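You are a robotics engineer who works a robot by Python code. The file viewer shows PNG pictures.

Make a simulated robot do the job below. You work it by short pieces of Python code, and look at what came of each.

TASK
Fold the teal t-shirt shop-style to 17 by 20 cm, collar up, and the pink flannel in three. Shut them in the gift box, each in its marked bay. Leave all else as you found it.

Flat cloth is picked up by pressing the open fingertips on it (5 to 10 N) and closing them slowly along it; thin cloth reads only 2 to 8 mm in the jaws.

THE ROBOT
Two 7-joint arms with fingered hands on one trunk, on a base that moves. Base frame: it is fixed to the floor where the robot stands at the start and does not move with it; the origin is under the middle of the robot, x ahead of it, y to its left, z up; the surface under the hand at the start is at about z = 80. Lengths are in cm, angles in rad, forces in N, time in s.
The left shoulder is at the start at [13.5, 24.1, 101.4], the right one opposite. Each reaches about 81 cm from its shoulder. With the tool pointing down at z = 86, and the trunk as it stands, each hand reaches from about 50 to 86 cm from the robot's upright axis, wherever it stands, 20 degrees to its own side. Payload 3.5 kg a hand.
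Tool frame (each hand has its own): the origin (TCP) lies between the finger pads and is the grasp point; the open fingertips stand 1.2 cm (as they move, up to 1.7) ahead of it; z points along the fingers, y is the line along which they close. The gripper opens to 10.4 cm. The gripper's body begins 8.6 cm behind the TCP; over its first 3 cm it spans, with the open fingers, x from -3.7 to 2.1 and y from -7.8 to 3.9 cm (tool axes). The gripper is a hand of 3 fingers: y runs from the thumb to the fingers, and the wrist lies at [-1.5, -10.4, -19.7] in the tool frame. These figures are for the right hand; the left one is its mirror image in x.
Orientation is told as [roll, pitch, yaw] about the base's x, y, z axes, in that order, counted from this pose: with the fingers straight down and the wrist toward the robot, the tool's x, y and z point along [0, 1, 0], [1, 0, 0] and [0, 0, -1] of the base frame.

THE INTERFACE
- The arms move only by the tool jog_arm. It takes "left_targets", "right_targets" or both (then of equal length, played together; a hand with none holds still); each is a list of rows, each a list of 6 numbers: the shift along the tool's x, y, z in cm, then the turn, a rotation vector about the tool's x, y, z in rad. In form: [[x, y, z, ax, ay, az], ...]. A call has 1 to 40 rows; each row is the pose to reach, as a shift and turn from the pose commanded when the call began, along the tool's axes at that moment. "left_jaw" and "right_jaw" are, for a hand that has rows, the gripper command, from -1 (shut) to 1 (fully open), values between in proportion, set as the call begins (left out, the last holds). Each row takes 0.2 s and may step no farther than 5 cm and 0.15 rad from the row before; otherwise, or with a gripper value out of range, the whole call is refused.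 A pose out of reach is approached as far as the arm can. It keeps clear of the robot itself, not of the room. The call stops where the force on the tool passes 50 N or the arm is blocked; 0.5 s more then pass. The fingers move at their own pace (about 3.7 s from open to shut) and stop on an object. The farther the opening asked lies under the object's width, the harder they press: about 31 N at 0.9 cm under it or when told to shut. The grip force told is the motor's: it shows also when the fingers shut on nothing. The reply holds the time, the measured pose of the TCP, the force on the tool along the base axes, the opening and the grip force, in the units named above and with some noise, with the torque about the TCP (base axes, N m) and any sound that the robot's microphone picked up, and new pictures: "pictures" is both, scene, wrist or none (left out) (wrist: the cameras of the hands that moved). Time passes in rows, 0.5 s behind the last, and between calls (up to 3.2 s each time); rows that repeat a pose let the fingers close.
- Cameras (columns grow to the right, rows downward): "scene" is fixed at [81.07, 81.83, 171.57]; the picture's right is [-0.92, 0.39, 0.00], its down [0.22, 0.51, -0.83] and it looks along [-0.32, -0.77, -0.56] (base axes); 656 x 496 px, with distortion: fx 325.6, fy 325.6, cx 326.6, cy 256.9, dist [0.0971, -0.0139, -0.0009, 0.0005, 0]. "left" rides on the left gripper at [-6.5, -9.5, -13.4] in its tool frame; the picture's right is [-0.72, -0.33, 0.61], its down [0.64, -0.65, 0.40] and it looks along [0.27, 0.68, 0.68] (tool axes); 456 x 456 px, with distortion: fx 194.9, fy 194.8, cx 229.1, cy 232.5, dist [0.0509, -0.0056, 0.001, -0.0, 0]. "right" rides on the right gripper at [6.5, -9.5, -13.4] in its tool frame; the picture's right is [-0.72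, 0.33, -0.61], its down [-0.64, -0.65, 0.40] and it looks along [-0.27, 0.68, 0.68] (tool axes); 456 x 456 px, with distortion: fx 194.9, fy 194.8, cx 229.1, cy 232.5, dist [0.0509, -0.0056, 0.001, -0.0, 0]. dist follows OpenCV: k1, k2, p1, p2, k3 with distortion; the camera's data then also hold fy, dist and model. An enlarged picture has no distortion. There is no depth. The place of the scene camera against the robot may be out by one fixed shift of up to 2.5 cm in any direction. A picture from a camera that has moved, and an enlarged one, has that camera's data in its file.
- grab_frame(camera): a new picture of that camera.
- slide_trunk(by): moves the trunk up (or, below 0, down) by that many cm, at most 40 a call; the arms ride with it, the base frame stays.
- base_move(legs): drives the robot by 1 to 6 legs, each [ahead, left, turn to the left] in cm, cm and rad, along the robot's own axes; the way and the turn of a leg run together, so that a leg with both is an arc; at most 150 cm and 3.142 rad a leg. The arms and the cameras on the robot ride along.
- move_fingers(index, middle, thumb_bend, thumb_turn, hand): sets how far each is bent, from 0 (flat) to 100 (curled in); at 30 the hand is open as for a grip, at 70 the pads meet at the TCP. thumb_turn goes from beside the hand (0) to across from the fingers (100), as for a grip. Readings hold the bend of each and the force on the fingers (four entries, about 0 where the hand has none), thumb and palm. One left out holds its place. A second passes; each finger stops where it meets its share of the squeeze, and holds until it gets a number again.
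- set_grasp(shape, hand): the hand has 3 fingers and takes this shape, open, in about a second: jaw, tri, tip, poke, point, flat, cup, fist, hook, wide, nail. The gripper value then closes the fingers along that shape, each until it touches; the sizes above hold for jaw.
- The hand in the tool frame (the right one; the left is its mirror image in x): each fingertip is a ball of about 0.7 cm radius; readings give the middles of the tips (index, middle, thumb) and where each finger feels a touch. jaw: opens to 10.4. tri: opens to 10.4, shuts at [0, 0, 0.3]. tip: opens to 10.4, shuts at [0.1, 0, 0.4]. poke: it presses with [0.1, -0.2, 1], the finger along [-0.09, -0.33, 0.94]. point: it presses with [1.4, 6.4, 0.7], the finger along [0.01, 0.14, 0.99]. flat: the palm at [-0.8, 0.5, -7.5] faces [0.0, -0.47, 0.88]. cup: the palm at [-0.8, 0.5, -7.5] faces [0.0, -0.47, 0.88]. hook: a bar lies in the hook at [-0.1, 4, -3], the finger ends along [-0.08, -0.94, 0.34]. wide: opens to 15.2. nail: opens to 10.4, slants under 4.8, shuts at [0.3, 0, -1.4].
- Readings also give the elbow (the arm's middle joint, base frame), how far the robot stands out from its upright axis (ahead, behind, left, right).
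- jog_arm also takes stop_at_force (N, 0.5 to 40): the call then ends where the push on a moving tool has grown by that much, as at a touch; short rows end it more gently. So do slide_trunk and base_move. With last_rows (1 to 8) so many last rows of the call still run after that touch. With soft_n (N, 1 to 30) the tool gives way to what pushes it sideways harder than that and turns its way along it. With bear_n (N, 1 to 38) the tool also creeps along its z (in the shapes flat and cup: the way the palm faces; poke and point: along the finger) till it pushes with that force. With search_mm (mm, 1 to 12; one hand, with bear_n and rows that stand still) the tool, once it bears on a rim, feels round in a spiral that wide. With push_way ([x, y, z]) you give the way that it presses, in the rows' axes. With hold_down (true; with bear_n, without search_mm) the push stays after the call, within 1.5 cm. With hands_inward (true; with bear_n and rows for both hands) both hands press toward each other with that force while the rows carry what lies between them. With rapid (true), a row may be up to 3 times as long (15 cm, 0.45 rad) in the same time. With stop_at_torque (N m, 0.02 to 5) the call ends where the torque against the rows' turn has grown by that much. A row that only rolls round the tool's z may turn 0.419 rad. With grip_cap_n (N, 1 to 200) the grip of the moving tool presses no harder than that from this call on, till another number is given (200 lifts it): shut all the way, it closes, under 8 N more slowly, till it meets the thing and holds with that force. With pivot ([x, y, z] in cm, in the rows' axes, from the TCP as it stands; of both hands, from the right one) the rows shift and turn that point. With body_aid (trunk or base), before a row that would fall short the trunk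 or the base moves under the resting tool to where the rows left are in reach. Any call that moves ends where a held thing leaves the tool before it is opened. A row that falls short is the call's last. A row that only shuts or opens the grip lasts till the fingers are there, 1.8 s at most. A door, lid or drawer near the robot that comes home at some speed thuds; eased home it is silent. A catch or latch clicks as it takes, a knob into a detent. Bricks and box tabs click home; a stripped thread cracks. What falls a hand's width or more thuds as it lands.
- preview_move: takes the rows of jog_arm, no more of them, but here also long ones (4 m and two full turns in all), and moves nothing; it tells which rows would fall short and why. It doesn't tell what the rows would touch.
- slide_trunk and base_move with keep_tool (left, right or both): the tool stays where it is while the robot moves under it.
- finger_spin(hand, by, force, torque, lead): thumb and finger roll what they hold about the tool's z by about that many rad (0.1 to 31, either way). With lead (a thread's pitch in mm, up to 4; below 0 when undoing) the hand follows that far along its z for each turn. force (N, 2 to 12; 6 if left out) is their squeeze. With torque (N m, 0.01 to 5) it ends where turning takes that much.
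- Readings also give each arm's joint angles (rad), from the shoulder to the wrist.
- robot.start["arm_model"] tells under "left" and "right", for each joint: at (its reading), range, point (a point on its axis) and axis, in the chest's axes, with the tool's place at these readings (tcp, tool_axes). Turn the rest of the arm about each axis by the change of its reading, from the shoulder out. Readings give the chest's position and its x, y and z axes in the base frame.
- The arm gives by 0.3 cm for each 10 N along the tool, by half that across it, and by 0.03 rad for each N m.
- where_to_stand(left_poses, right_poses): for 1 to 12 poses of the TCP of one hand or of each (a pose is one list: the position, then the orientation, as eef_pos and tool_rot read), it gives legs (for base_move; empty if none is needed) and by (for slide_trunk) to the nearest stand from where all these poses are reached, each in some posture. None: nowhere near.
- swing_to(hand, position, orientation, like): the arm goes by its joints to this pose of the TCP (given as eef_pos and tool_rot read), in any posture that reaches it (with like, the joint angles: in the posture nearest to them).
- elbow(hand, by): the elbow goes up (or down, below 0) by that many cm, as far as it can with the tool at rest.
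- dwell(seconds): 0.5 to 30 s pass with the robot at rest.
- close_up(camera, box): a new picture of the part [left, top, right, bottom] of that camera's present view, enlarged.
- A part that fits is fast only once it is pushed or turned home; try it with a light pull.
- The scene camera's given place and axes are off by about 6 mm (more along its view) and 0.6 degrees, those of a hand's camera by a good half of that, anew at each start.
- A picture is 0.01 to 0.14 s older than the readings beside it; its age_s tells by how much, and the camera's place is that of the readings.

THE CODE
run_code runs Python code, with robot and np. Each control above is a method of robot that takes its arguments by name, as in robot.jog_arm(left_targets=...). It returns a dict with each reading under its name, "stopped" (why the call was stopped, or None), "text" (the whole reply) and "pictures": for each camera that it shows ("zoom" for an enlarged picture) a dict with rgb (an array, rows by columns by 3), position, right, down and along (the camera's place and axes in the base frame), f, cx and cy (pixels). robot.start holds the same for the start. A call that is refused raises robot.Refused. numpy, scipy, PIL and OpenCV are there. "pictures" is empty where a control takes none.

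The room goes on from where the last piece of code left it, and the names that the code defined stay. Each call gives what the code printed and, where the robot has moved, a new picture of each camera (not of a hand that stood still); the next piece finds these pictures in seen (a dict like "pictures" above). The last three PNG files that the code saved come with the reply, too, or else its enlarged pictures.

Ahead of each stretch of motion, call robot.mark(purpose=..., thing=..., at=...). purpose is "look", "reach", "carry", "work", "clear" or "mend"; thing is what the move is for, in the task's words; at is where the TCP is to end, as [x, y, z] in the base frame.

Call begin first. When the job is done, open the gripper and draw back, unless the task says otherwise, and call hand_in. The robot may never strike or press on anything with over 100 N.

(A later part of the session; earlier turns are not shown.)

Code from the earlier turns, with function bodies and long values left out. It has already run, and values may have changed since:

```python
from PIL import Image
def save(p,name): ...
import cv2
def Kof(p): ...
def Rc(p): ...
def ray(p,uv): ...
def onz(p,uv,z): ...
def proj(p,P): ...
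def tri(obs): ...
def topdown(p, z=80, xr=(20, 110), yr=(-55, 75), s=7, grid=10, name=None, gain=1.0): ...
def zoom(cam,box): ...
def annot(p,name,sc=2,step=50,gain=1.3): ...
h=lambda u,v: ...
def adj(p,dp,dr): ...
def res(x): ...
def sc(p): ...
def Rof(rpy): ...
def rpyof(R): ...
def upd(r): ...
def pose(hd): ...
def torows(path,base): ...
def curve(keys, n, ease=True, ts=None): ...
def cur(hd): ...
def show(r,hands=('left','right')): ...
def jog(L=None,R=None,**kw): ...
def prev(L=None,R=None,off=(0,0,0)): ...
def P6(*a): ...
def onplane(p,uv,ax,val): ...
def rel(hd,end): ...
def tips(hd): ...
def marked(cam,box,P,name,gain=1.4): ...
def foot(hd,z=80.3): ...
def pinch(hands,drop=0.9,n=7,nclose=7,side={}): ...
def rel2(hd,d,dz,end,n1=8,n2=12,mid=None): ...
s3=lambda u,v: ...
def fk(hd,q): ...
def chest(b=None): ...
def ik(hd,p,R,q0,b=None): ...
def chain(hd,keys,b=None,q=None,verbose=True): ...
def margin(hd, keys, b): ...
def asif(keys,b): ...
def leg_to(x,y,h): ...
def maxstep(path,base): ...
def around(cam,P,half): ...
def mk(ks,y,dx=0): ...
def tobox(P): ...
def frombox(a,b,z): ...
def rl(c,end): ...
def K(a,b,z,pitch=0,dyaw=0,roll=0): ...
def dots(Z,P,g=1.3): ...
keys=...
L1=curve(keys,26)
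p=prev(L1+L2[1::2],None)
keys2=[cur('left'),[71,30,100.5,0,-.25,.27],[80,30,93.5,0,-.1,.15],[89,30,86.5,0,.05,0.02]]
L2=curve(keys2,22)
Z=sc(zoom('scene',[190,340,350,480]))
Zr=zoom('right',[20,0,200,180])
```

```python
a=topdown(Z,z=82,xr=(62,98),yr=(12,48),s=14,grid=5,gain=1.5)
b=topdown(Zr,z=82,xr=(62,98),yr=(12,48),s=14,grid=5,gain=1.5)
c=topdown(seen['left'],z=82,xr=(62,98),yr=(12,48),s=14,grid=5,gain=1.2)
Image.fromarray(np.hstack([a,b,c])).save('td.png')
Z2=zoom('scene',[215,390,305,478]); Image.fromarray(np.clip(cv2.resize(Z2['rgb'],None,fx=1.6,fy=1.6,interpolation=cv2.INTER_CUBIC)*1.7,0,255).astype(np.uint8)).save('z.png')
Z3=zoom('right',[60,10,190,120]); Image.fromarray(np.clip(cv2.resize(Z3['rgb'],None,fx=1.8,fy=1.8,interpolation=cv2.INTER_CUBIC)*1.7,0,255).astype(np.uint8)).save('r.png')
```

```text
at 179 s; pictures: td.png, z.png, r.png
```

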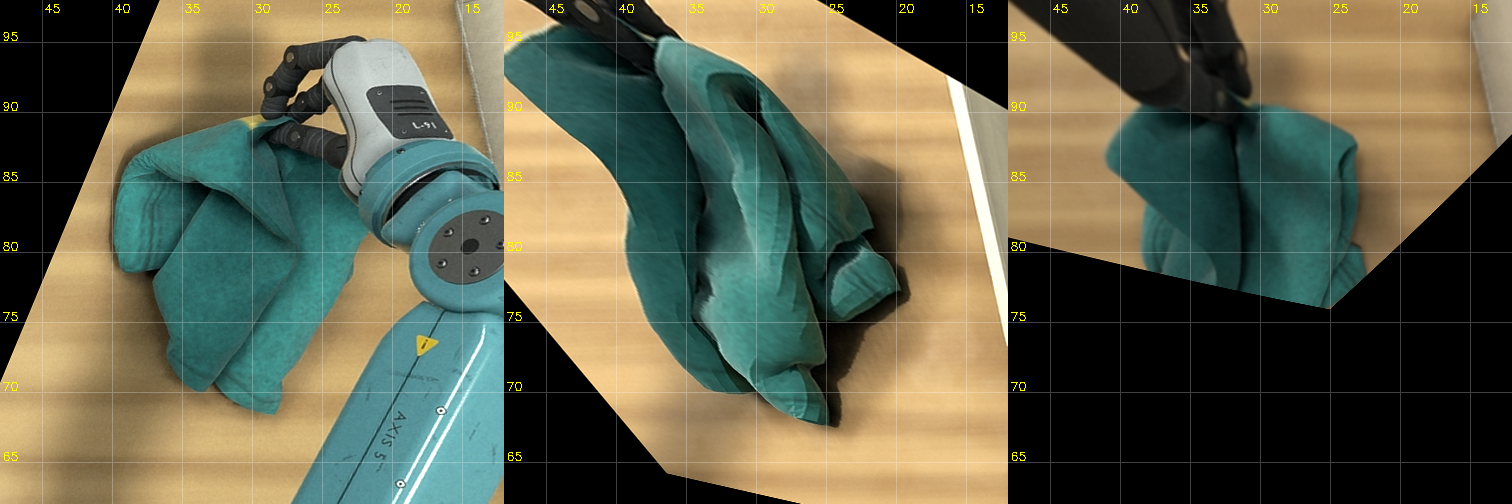

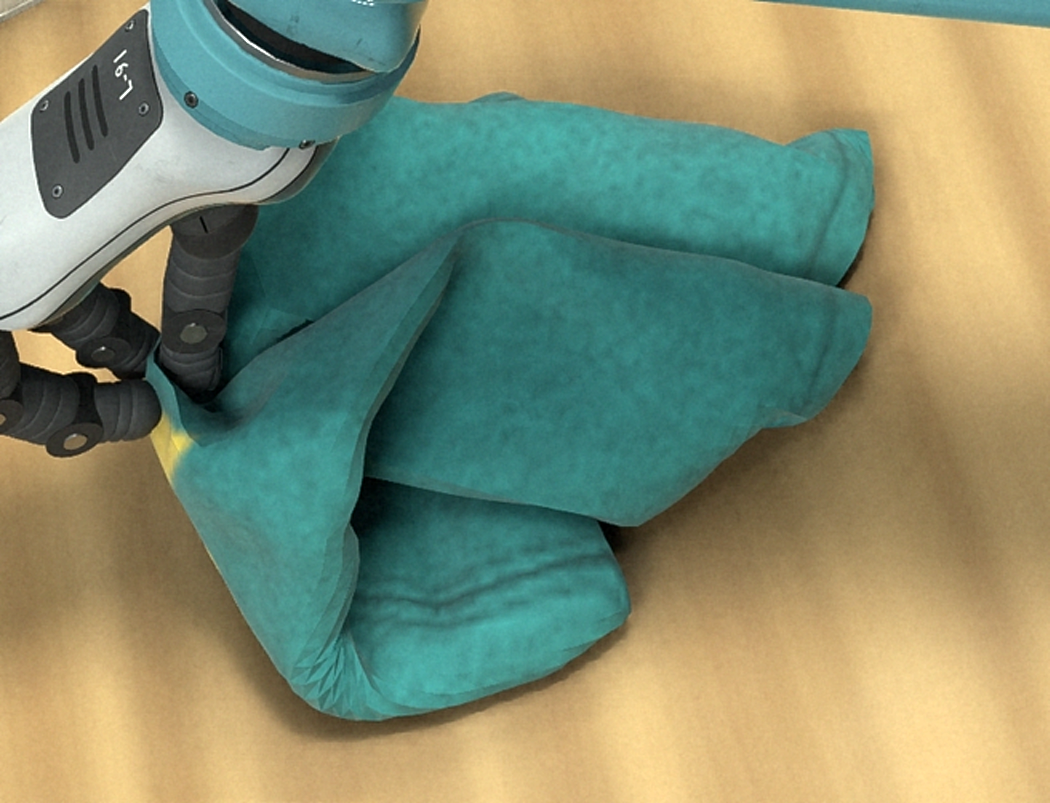

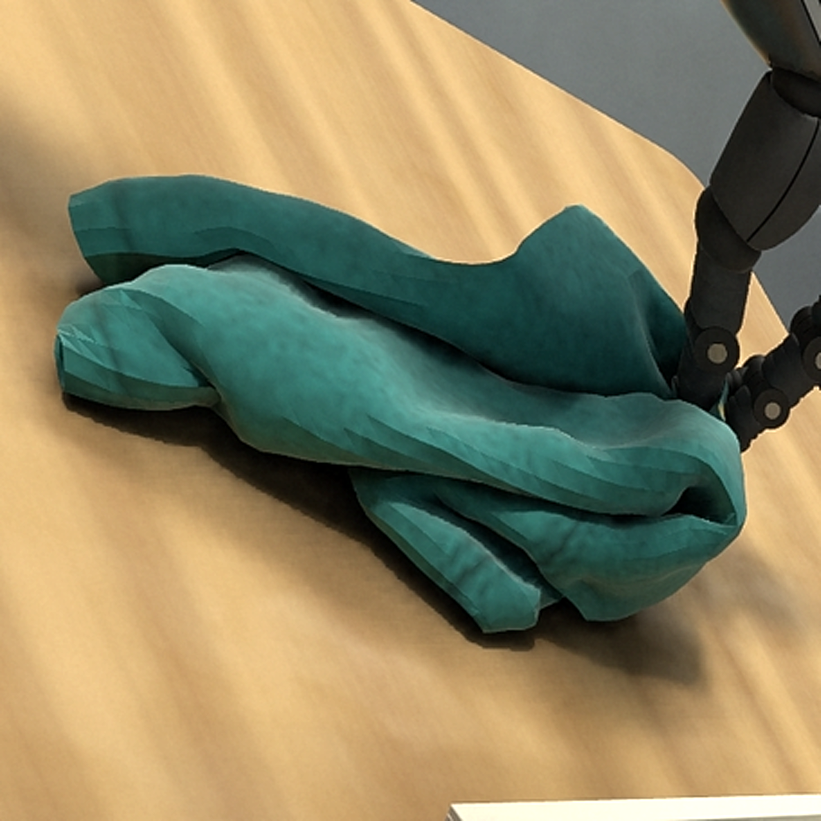

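```python
robot.mark(purpose='mend',thing='teal t-shirt',at=[66,25,97])
r=upd(robot.base_move(legs=[leg_to(15,27,0)],keep_tool='left')); show(r); print(r['robot x, y, heading'])
Sr=robot.grab_frame(camera='right')['pictures']['right']
print(proj(Sr,[[80,30,83]]))
```

```text
t 186.4 stopped None
  left [89.03 31.5  86.6 ] [0.005 0.045 0.03 ] F [ 0.1  0.3 -0.1] w 0.0 g 31.9 ff [0.2, 0.0, 0.0, 0.0, 0.0, 0.0]
  right [66.13 25.49 97.  ] [ 0.    -0.017  0.791] F [ 0.2 -0.2  0.4] w 3.15 g 0.1 ff [0.0, 0.0, 0.0, 0.0, 0.1, 0.0]
[15.55, 28.15, 0.012]
[[228.156 259.035]]
at 186 s; pictures: scene, right, left
```

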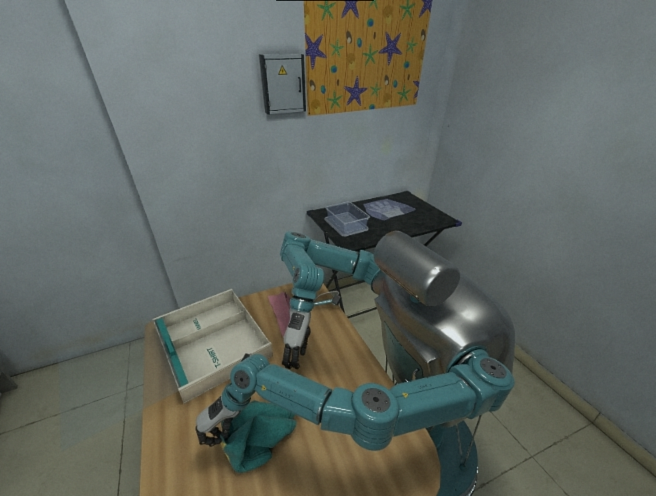

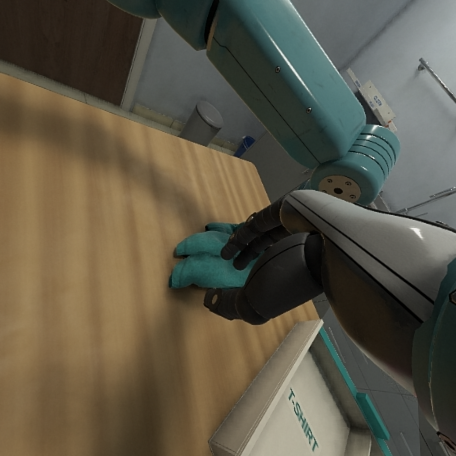

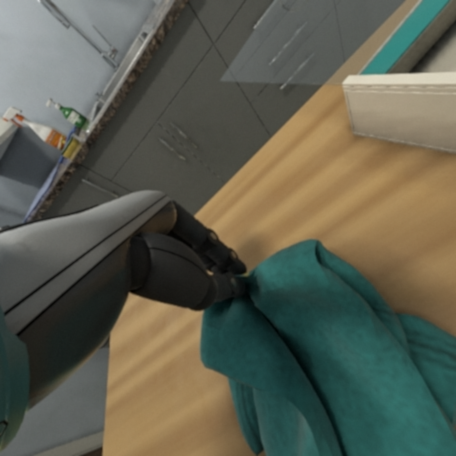

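```python
cl=cur('left')
L=curve([cl,[89.5,33.5,86,-.3,.05,.0],[90.0,36,83.6,-.45,.05,-.05]],12)
Rr=curve([cur('right'),[72,19,97,0,0,.3]],12)
p=prev(L,Rr)
if 'every row' in p['text']:
    robot.mark(purpose='mend',thing='teal t-shirt',at=[90,36,83.6])
    r=jog(L,Rr)
    Zl=zoom('left',[180,180,456,456]); Z=sc(zoom('scene',[190,370,320,496])); Zr=zoom('right',[40,90,260,310])
```

```text
every row is in reach
left fingertips at the last pose, as now bent (base frame): [[90.3, 35.2, 83.5], [90.6, 36.7, 82.9], [89.1, 36.2, 83.2]]
right fingertips at the last pose, as now bent (base frame): [[74.0, 20.3, 96.6], [74.5, 18.7, 96.6], [69.7, 18.3, 96.7]]
t 189.2 stopped None
  left [90.01 36.03 83.58] [-0.452  0.047 -0.047] F [0.4 0.9 0.6] w 0.0 g 30.9 ff [0.1, 0.0, 0.0, 0.0, 0.1, 0.1]
  right [72.   18.98 97.  ] [ 0.002 -0.004  0.305] F [-0.1  0.2  0.4] w 3.15 g 0.0 ff [0.0, 0.0, 0.1, 0.0, 0.1, 0.0]
at 189 s; pictures: scene, right, left, 299_zoom.png, 300_zoom.png, 301_zoom.png
```

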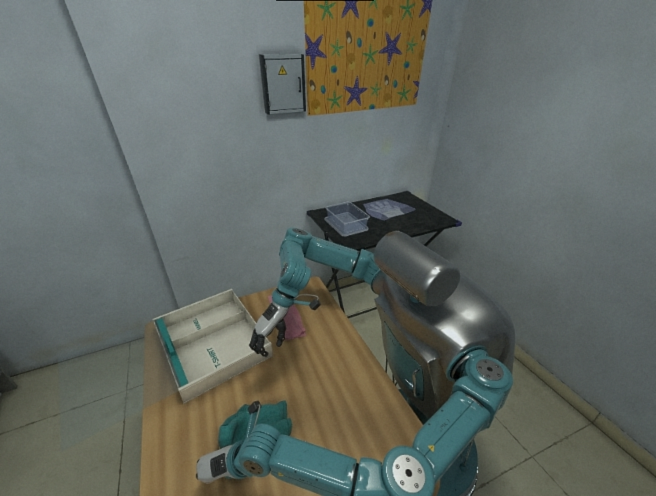

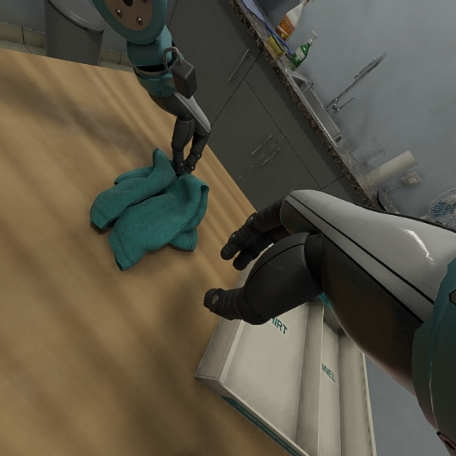

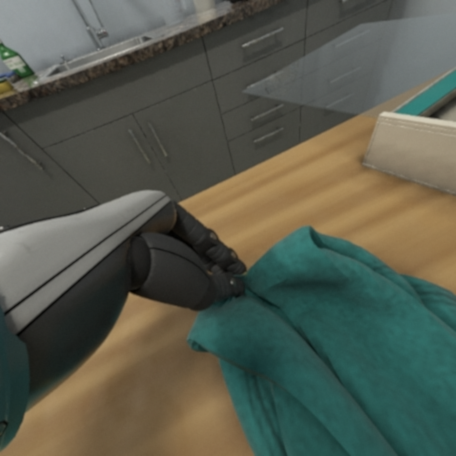

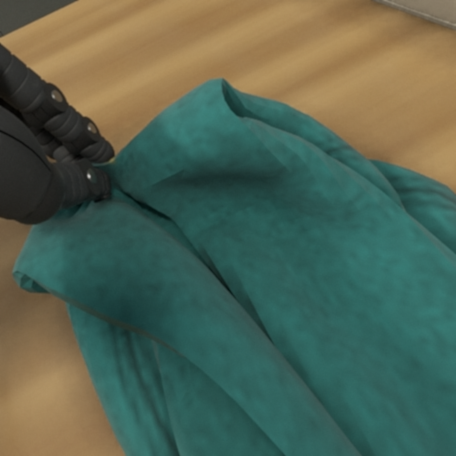

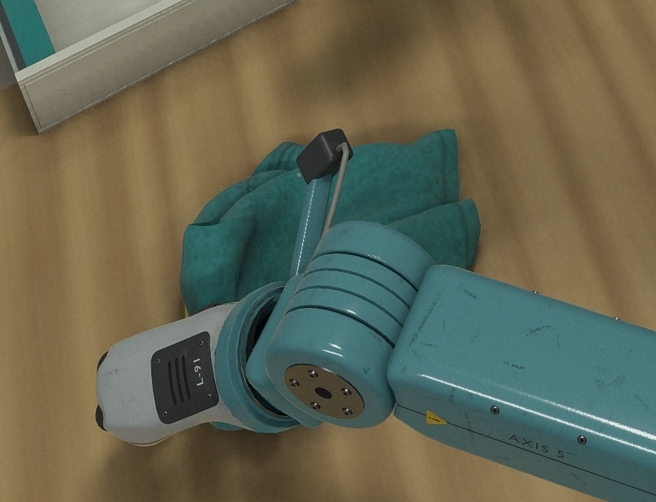

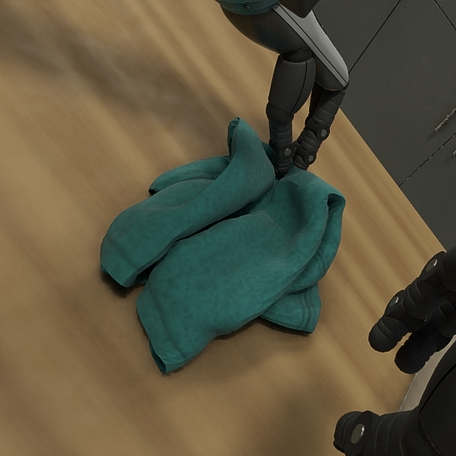

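```python
for n,obs in dict(cR=[(Zl,(222,82)),(Zr,(342,198)),(Z,(187,226))],cL=[(Zl,(17,275)),(Zr,(236,119))],hemR=[(Zr,(165,374)),(Z,(455,130))],hemL=[(Zr,(125,284)),(Z,(473,200))],shR=[(Zr,(313,332)),(Z,(285,143))]).items():
    X,e=tri(obs); print(n,X,np.round(e,2))
print(tips('left'))
Z3=zoom('right',[140,135,220,215]); Z4=zoom('left',[175,280,275,380])
Image.fromarray(np.clip(np.hstack([Z3['rgb']*1.7,Z4['rgb']*1.4]),0,255).astype(np.uint8)).save('m.png')
```

```text
cR [88.751 29.663 86.967] [0.25 0.14 0.11]
cL [86.276 40.569 84.739] [0.33 0.33]
hemR [70.874 25.486 80.548] [0.18 0.18]
hemL [71.593 31.732 82.049] [0.37 0.37]
shR [82.266 21.855 80.775] [0.24 0.24]
[[90.241 35.241 83.523]
 [90.606 36.655 82.836]
 [89.157 36.155 83.223]]
at 190 s; pictures: m.png
```

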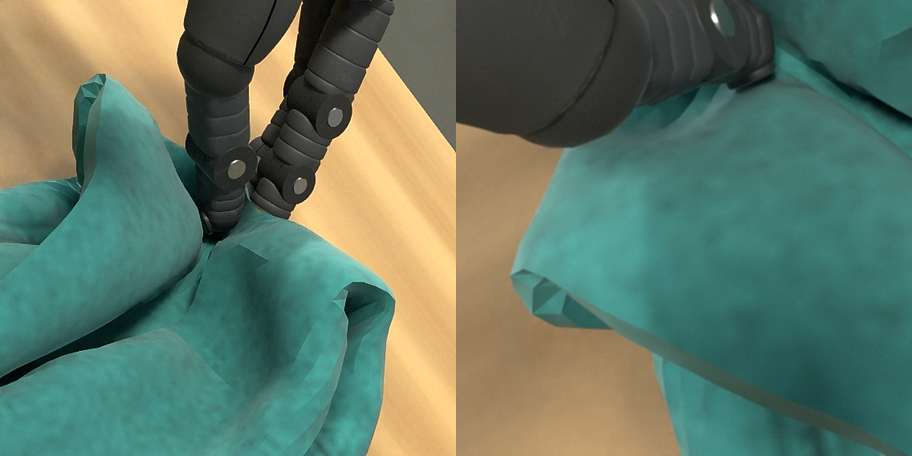

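```python
cl=cur('left')
L=[P6(*cl)]*3+curve([cl,cl+[0,1.3,3.5,0,0,0],[84,43,95,0,0,-.4]],12)
Rr=[P6(*cur('right'))]*3+curve([cur('right'),[78,22,96,0,0,.35]],12)
p=prev(L,Rr)
if 'every row' in p['text']:
    robot.mark(purpose='mend',thing='teal t-shirt',at=[84,43,95])
    r=jog(L,Rr,left_jaw=-.1,right_jaw=-.1)
    Zl=zoom('left',[200,140,456,396]); Z=sc(zoom('scene',[190,370,320,496])); Zr=zoom('right',[40,110,260,330])
```

```text
every row is in reach
left fingertips at the last pose, as now bent (base frame): [[84.1, 42.2, 94.6], [85.0, 43.6, 94.7], [83.4, 43.6, 94.7]]
right fingertips at the last pose, as now bent (base frame): [[80.0, 23.4, 95.6], [80.6, 21.8, 95.6], [75.8, 21.2, 95.7]]
t 194.1 stopped None
  left [84.07 43.01 94.98] [ 0.002  0.007 -0.4  ] F [ 0.5  0.1 -0.5] w 4.62 g 0.0 ff [0.1, 0.1, 0.1, 0.1, 0.0, 0.0]
  right [78.04 22.   95.97] [-0.002  0.009  0.34 ] F [ 0.1 -0.3  0. ] w 4.48 g 0.0 ff [0.0, 0.1, 0.0, 0.0, 0.0, 0.1]
at 194 s; pictures: scene, right, left, 307_zoom.png, 308_zoom.png, 309_zoom.png
```

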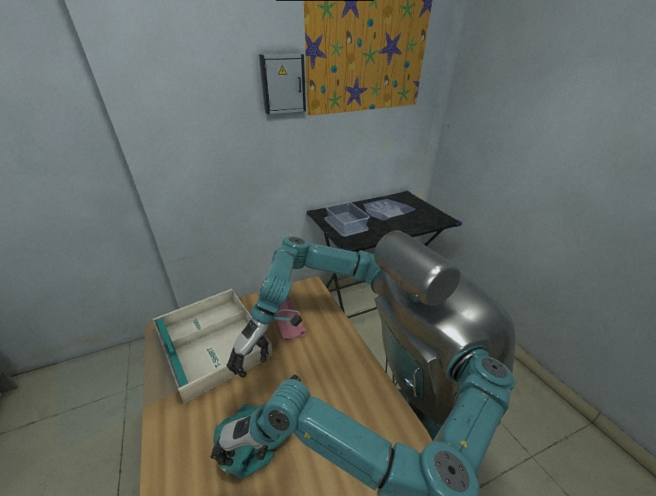

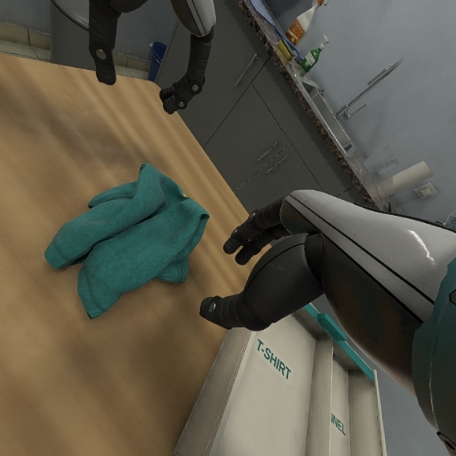

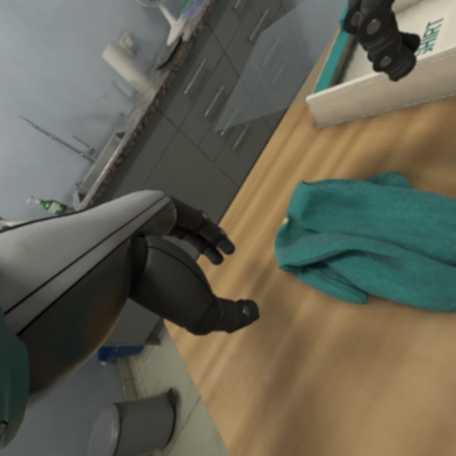

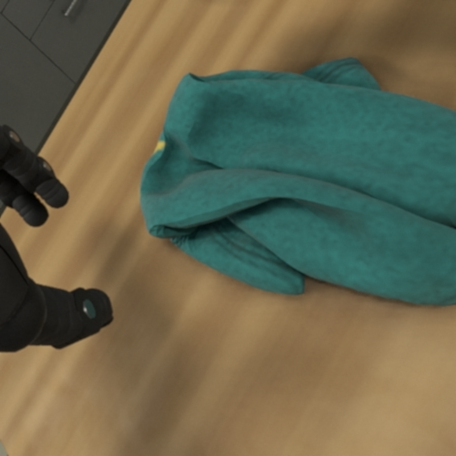

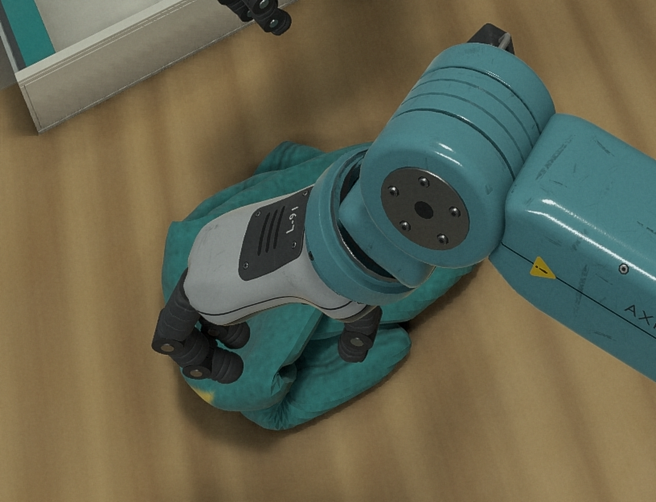

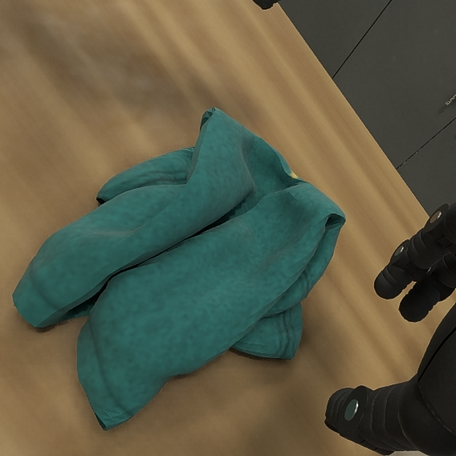

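```python
for n,obs in dict(cR=[(Zl,(190,75)),(Zr,(343,216)),(Z,(173,222))],cL=[(Zl,(151,233)),(Zr,(213,109))],cLs=[(Zl,(151,233)),(Zr,(213,109)),(Z,(284,398))],mid=[(Zl,(160,146)),(Zr,(295,176))],shL=[(Zl,(303,291)),(Zr,(98,199))]).items():
    X,e=tri(obs); print(n,X,np.round(e,2))
Z3=zoom('right',[125,150,225,250]); Z4=zoom('left',[260,170,380,290]); Z5=sc(zoom('scene',[210,435,270,485]))
Image.fromarray(np.clip(np.hstack([Z3['rgb']*1.7,Z4['rgb']*1.4,Z5['rgb'][:456]*1.7]),0,255).astype(np.uint8)).save('m.png')
a=topdown(Z3,z=85,xr=(78,96),yr=(24,46),s=25,grid=2,gain=1.6)
b=topdown(Z4,z=85,xr=(78,96),yr=(24,46),s=25,grid=2,gain=1.3)
Image.fromarray(np.hstack([a,b])).save('td.png')
```

```text
cR [89.708 28.575 86.303] [0.21 0.19 0.08]
cL [86.594 40.599 84.416] [0.22 0.22]
cLs [85.818 40.531 85.083] [0.2  0.6  0.64]
mid [90.816 33.946 83.153] [0.16 0.16]
shL [77.902 38.503 79.6  ] [0.19 0.19]
at 194 s; pictures: m.png, td.png
```

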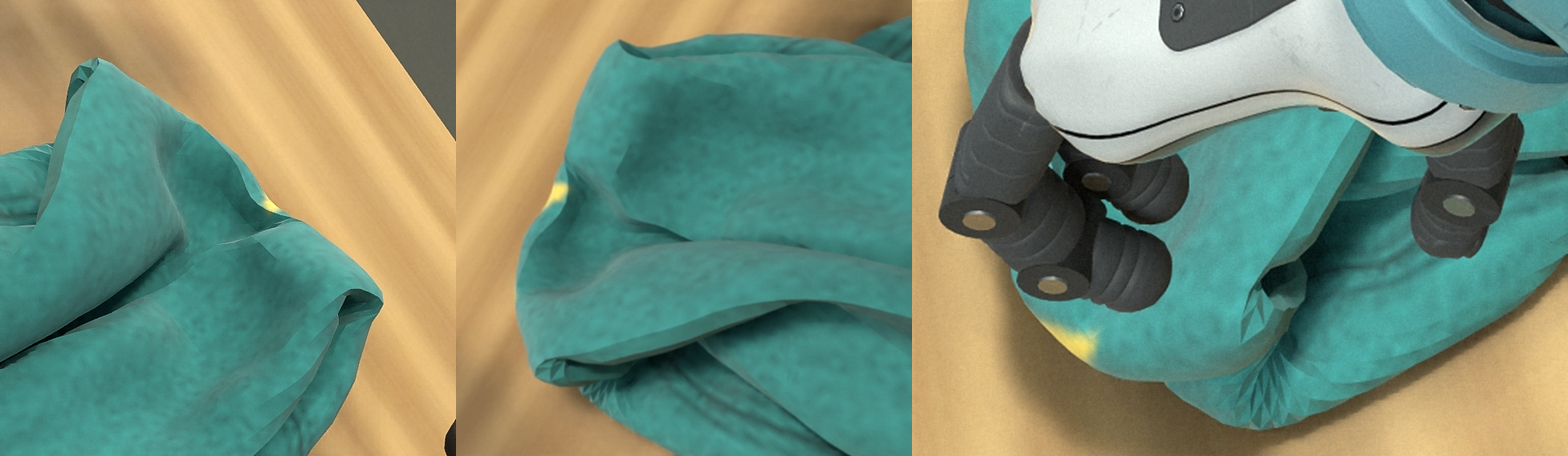

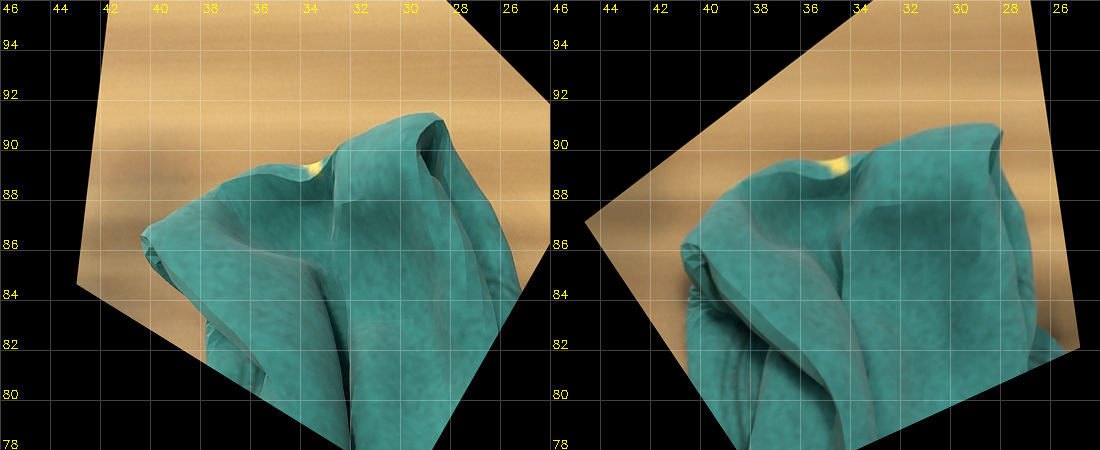

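```python
gl=[87.2,38.7,83.5,-.55,0,.33]; gr=[89.1,29.8,84.5,.42,0.03,.25]
def back(g,d): return list(np.r_[np.array(g[:3])-d*Rof(g[3:])[:,2],g[3:]])
L=curve([cur('left'),back(gl,6.5),gl],14,ts=[0,1.6,2.6])
Rr=curve([cur('right'),back(gr,6),gr],14,ts=[0,1.6,2.6])
print(maxstep(L,pose('left')),maxstep(Rr,pose('right')))
p=prev(L,Rr)
if 'every row' in p['text']:
    robot.mark(purpose='mend',thing='teal t-shirt',at=gl[:3])
    r=jog(L,Rr); print(tips('left'),tips('right'))
    Zl=zoom('left',[170,170,370,370]); Zr=zoom('right',[100,170,300,370]); Z=sc(zoom('scene',[180,390,290,490]))
```

```text
(np.float64(1.3007907228326614), 0.15060977223199382) (np.float64(2.183356676800988), 0.07126285228252191)
every row is in reach
left fingertips at the last pose, as now bent (base frame): [[90.4, 38.9, 83.6], [89.8, 40.3, 82.7], [84.2, 37.5, 83.3]]
right fingertips at the last pose, as now bent (base frame): [[91.9, 31.4, 84.4], [92.2, 29.7, 83.6], [86.1, 29.2, 84.4]]
t 197.5 stopped None
  left [87.22 38.65 83.61] [-0.553  0.002  0.325] F [-0.2  0.6 -0.2] w 4.62 g 0.1 ff [0.0, 0.0, 0.0, 0.1, 0.1, 0.0]
  right [89.11 29.85 84.59] [0.417 0.024 0.26 ] F [ 0.1 -0.1 -0.5] w 4.48 g 0.0 ff [0.1, 0.0, 0.1, 0.1, 0.0, 0.0]
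[[90.313 38.992 83.614]
 [89.836 40.213 82.689]
 [84.18  37.461 83.384]] [[91.888 31.379 84.472]
 [92.239 29.716 83.689]
 [86.07  29.165 84.444]]
at 198 s; pictures: scene, right, left, 316_zoom.png, 317_zoom.png, 318_zoom.png
```

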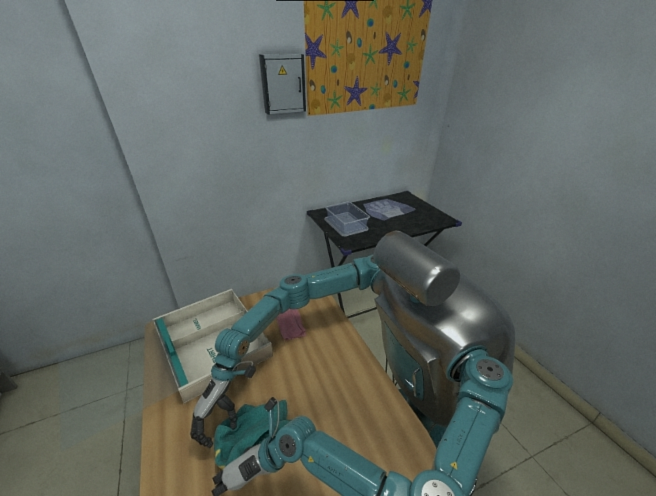

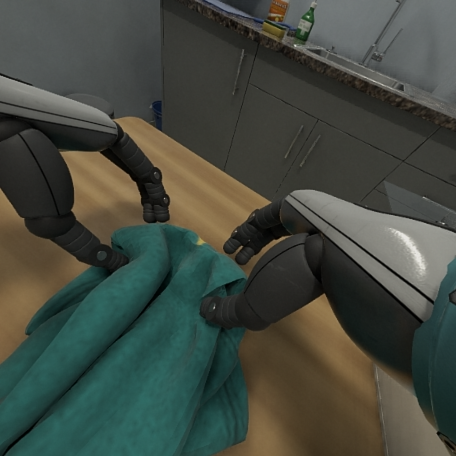

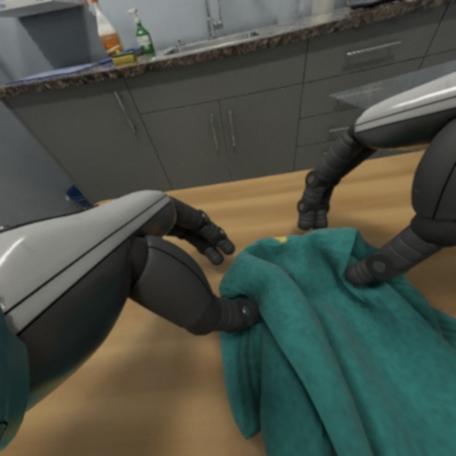

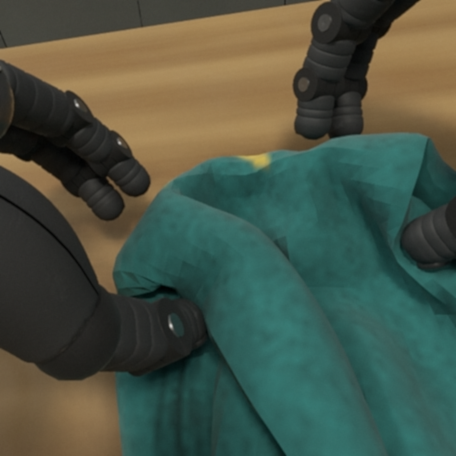

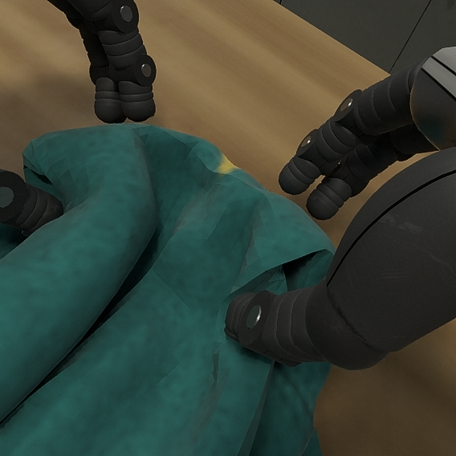

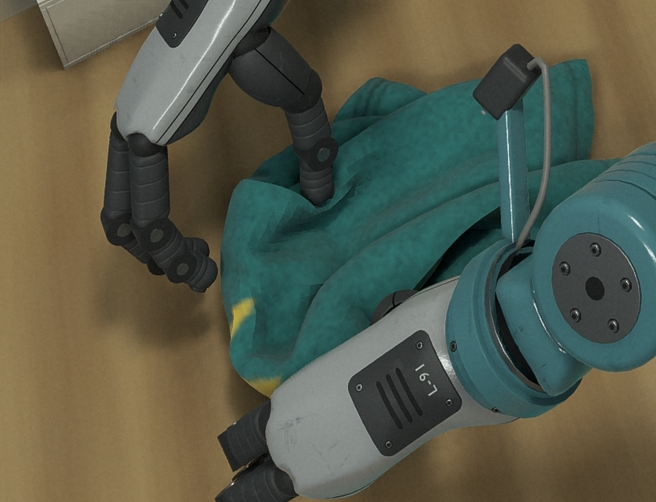

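```python
cl=cur('left'); cr=cur('right')
L=curve([cl,back(list(cl),3.6),[87.3,39.6,88.3,-.42,0,.42]],8)
Rr=[P6(*cr)]*8
robot.mark(purpose='mend',thing='teal t-shirt',at=[87.3,39.6,88.3])
r=jog(L,Rr,left_jaw=-.35,right_jaw=-1); print(tips('left'),tips('right'))
Zl=zoom('left',[190,190,390,390]); Zr=zoom('right',[80,170,280,370]); Z=sc(zoom('scene',[180,390,290,490]))
```

```text
t 199.9 stopped None
  left [87.27 39.61 88.27] [-0.421 -0.005  0.421] F [ 0.   0.8 -0.7] w 3.46 g 0.0 ff [0.0, 0.0, 0.2, 0.1, 0.1, 0.0]
  right [89.1  29.89 84.58] [0.417 0.024 0.26 ] F [ 0.  -0.2 -0.4] w 0.0 g 0.2 ff [0.1, 0.1, 0.0, 0.1, 0.0, 0.1]
[[89.663 39.943 88.244]
 [89.033 41.408 87.475]
 [85.153 38.567 87.99 ]] [[89.627 30.808 84.37 ]
 [89.749 29.22  83.519]
 [87.961 29.816 84.18 ]]
at 200 s; pictures: scene, right, left, 321_zoom.png, 322_zoom.png, 323_zoom.png
```

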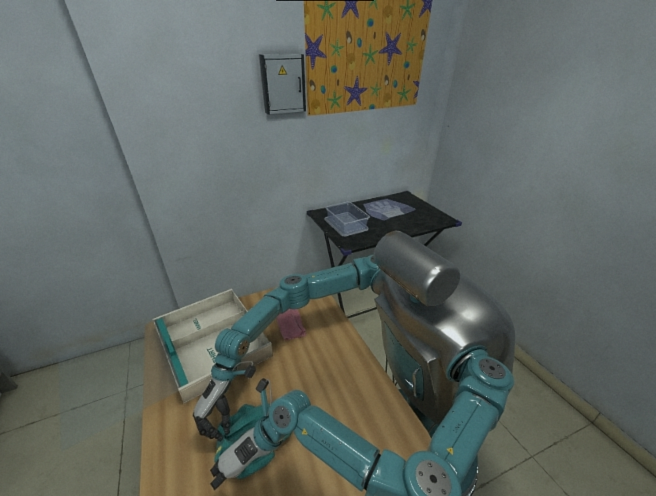

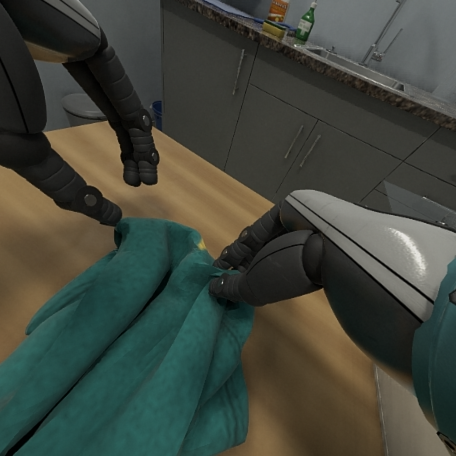

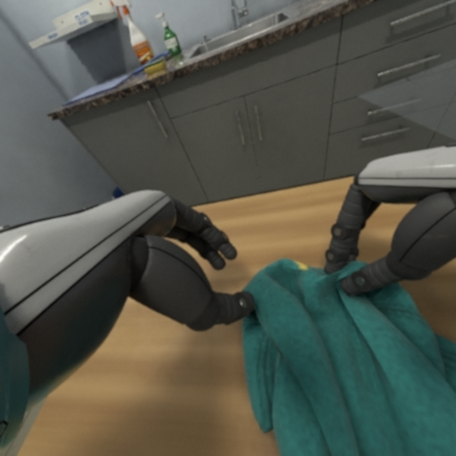

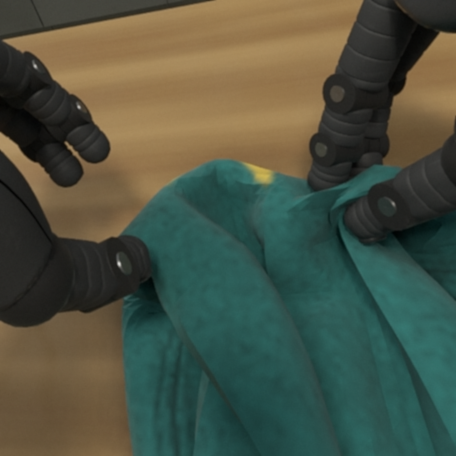

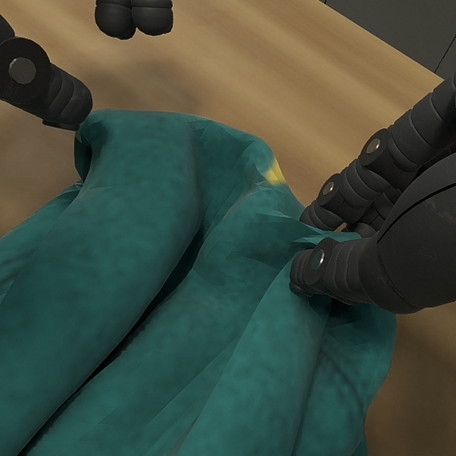

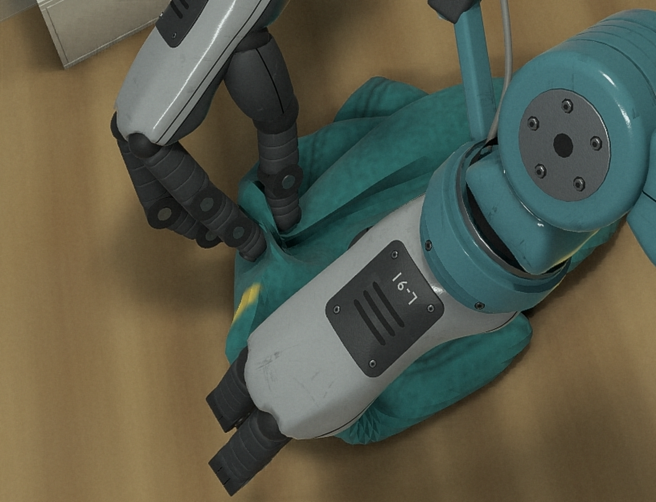

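```python
for z in (84,84.7,85.5,86.2):
    print(z,'R:',onz(Zr,[(85,122),(100,110),(200,118),(75,160),(80,190)],z)[:,:2].round(1).tolist(),' L:',onz(Zl,[(125,235),(175,182),(160,290),(185,345)],z)[:,:2].round(1).tolist())
Z3=zoom('right',[85,190,175,280]); Z4=zoom('left',[225,250,315,340])
Image.fromarray(np.clip(np.hstack([Z3['rgb']*1.7,Z4['rgb']*1.4]),0,255).astype(np.uint8)).save('m.png')
```

```text
84 R: [[86.6, 40.2], [87.4, 40.3], [90.0, 37.4], [85.2, 38.9], [84.5, 37.7]]  L: [[87.3, 39.6], [89.8, 37.3], [84.9, 38.1], [83.0, 37.2]]
84.7 R: [[86.3, 39.6], [87.0, 39.8], [89.6, 37.0], [85.0, 38.4], [84.3, 37.2]]  L: [[87.0, 39.5], [89.4, 37.2], [84.7, 38.0], [82.8, 37.2]]
85.5 R: [[85.9, 39.0], [86.7, 39.1], [89.1, 36.5], [84.7, 37.8], [84.1, 36.8]]  L: [[86.7, 39.3], [89.0, 37.1], [84.5, 37.9], [82.6, 37.1]]
86.2 R: [[85.6, 38.5], [86.3, 38.6], [88.6, 36.1], [84.5, 37.3], [83.9, 36.3]]  L: [[86.4, 39.1], [88.6, 37.1], [84.2, 37.8], [82.5, 37.0]]
at 200 s; pictures: m.png
```

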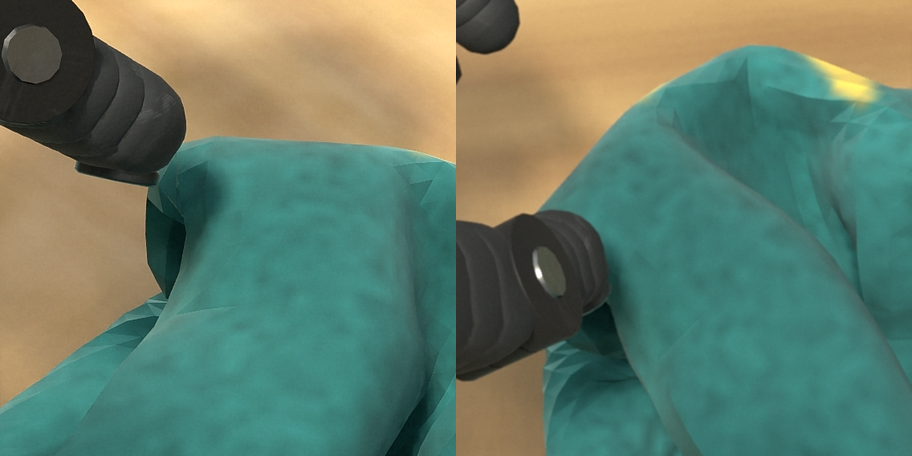

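```python
L=curve([cur('left'),[87.95,38.25,87.3,-.45,0,.52],[87.95,38.3,83.3,-.45,0,.52]],8)
p=prev(L,None)
if 'every row' in p['text']:
    robot.mark(purpose='mend',thing='teal t-shirt',at=[87.95,38.3,83.3])
    r=jog(L,None); print(tips('left'),tips('right'),r['right_grasp_force'])
    Zl=zoom('left',[190,190,390,390]); Zr=zoom('right',[80,170,280,370])
```

```text
every row is in reach
left fingertips at the last pose, as now bent (base frame): [[90.4, 38.8, 83.2], [89.6, 40.2, 82.4], [85.9, 37.0, 83.0]]
t 202.1 stopped None
  left [87.93 38.31 83.3 ] [-0.449  0.004  0.515] F [-0.2  0.4  1. ] w 3.46 g 0.1 ff [0.0, 0.1, 0.0, 0.1, 0.0, 0.1]
[[90.282 38.865 83.272]
 [89.521 40.242 82.458]
 [85.922 37.065 83.044]] [[89.382 30.729 84.356]
 [89.891 29.083 83.45 ]
 [88.043 29.758 84.229]] 30.9
at 202 s; pictures: scene, left, 329_zoom.png, 330_zoom.png
```

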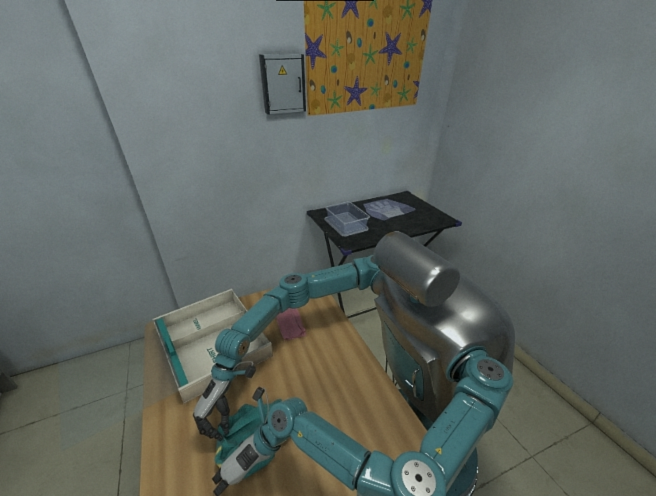

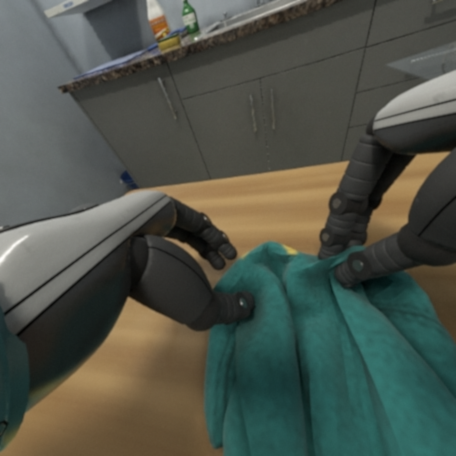

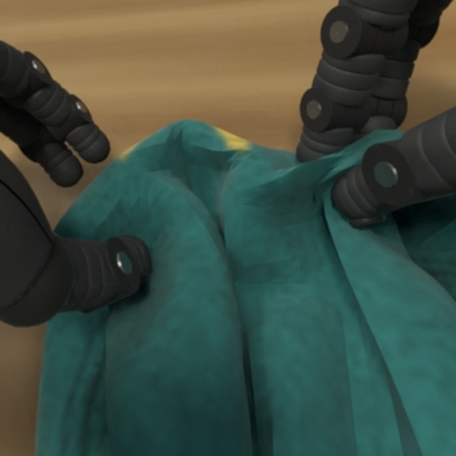

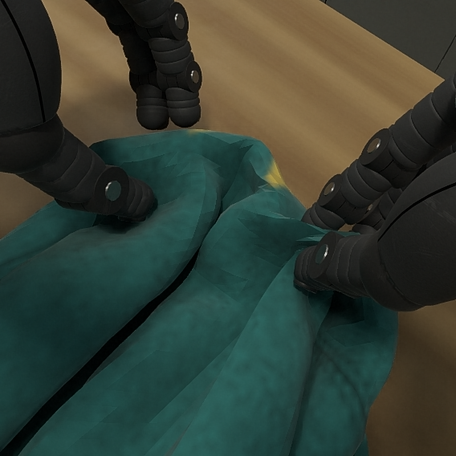

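```python
cl=cur('left')
L=[P6(*(cl+[0,0,-z,0,0,0])) for z in (.3,.55,.7,.7,.7,.7,.7,.7,.7)]
robot.mark(purpose='mend',thing='teal t-shirt',at=[87.95,38.3,82.6])
r=jog(L,None,left_jaw=-1); print(tips('left'))
Zl=zoom('left',[190,190,390,390]); Zr=zoom('right',[80,170,280,370])
```

```text
t 204.6 stopped None
  left [87.91 38.31 82.68] [-0.449  0.004  0.515] F [-0.1 -0.6  1.7] w 0.0 g 31.6 ff [0.0, 0.1, 0.0, 0.0, 0.0, 0.0]
[[88.361 37.817 82.549]
 [87.656 39.015 81.747]
 [86.604 37.407 82.322]]
at 205 s; pictures: scene, left, 333_zoom.png, 334_zoom.png
```

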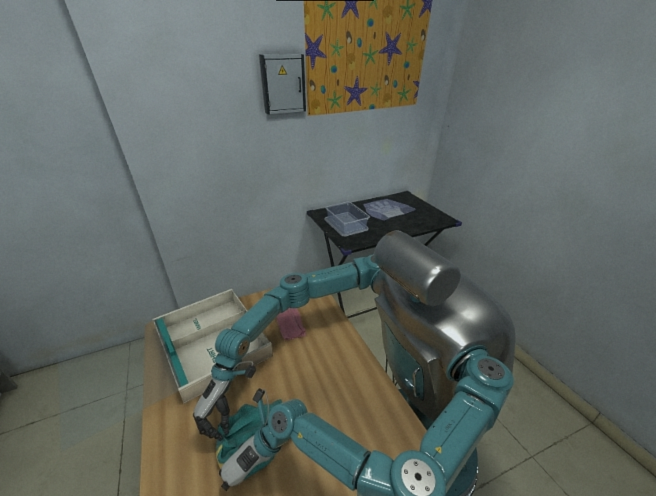

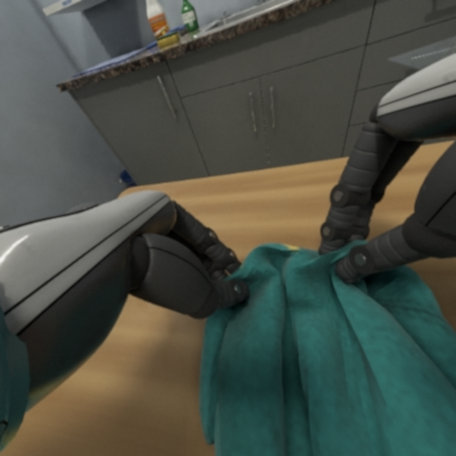

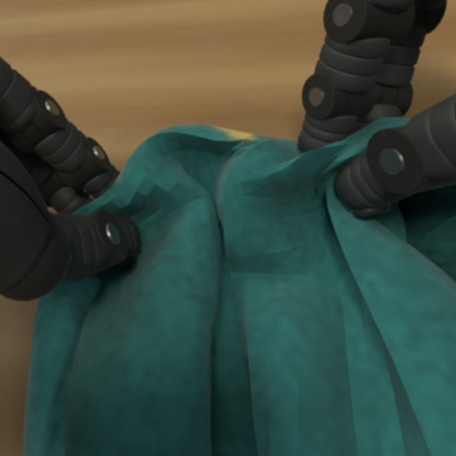

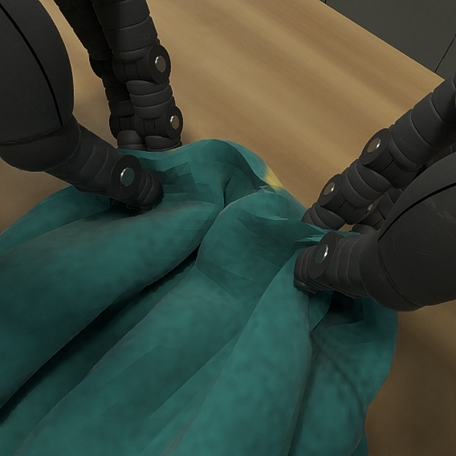

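```python
L=curve([cur('left'),[87,38.6,89,-.4,0,.3],[83,38.2,98,-.33,-.05,.1],[80,37.7,105,-.3,-.1,.02]],18)
Rr=curve([cur('right'),[87.6,28.6,89.6,.42,0,.2],[83.2,27.0,98,.4,-.05,.1],[80,26.2,105,.4,-.1,.05]],18)
p=prev(L,Rr)
if 'every row' in p['text']:
    robot.mark(purpose='mend',thing='teal t-shirt',at=[80,37.7,105])
    r=jog(L,Rr); print(tips('left'),tips('right'))
    Zl=zoom('left',[170,200,426,456]); Zr=zoom('right',[30,200,286,456]); Z=sc(zoom('scene',[180,340,340,480]))
```

```text
every row is in reach
left fingertips at the last pose, as now bent (base frame): [[80.3, 36.9, 104.7], [80.3, 38.6, 104.1], [78.7, 37.5, 104.4]]
right fingertips at the last pose, as now bent (base frame): [[80.5, 27.0, 104.8], [80.8, 25.2, 104.0], [79.1, 26.2, 104.5]]
t 209.0 stopped None
  left [ 79.95  37.59 104.86] [-0.298 -0.101  0.024] F [ 0.4 -1.  -0.9] w 0.0 g 31.0 ff [0.0, 0.1, 0.0, 0.0, 0.0, 0.0]
  right [ 80.05  26.2  104.99] [ 0.403 -0.096  0.044] F [-0.2  1.6 -0.7] w 0.0 g 31.4 ff [0.0, 0.1, 0.0, 0.1, 0.0, 0.0]
[[ 80.267  36.875 104.682]
 [ 80.215  38.657 104.079]
 [ 78.589  37.36  104.351]] [[ 80.463  26.923 104.963]
 [ 80.756  25.338 104.006]
 [ 79.044  26.283 104.544]]
at 209 s; pictures: scene, right, left, 338_zoom.png, 339_zoom.png, 340_zoom.png
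```

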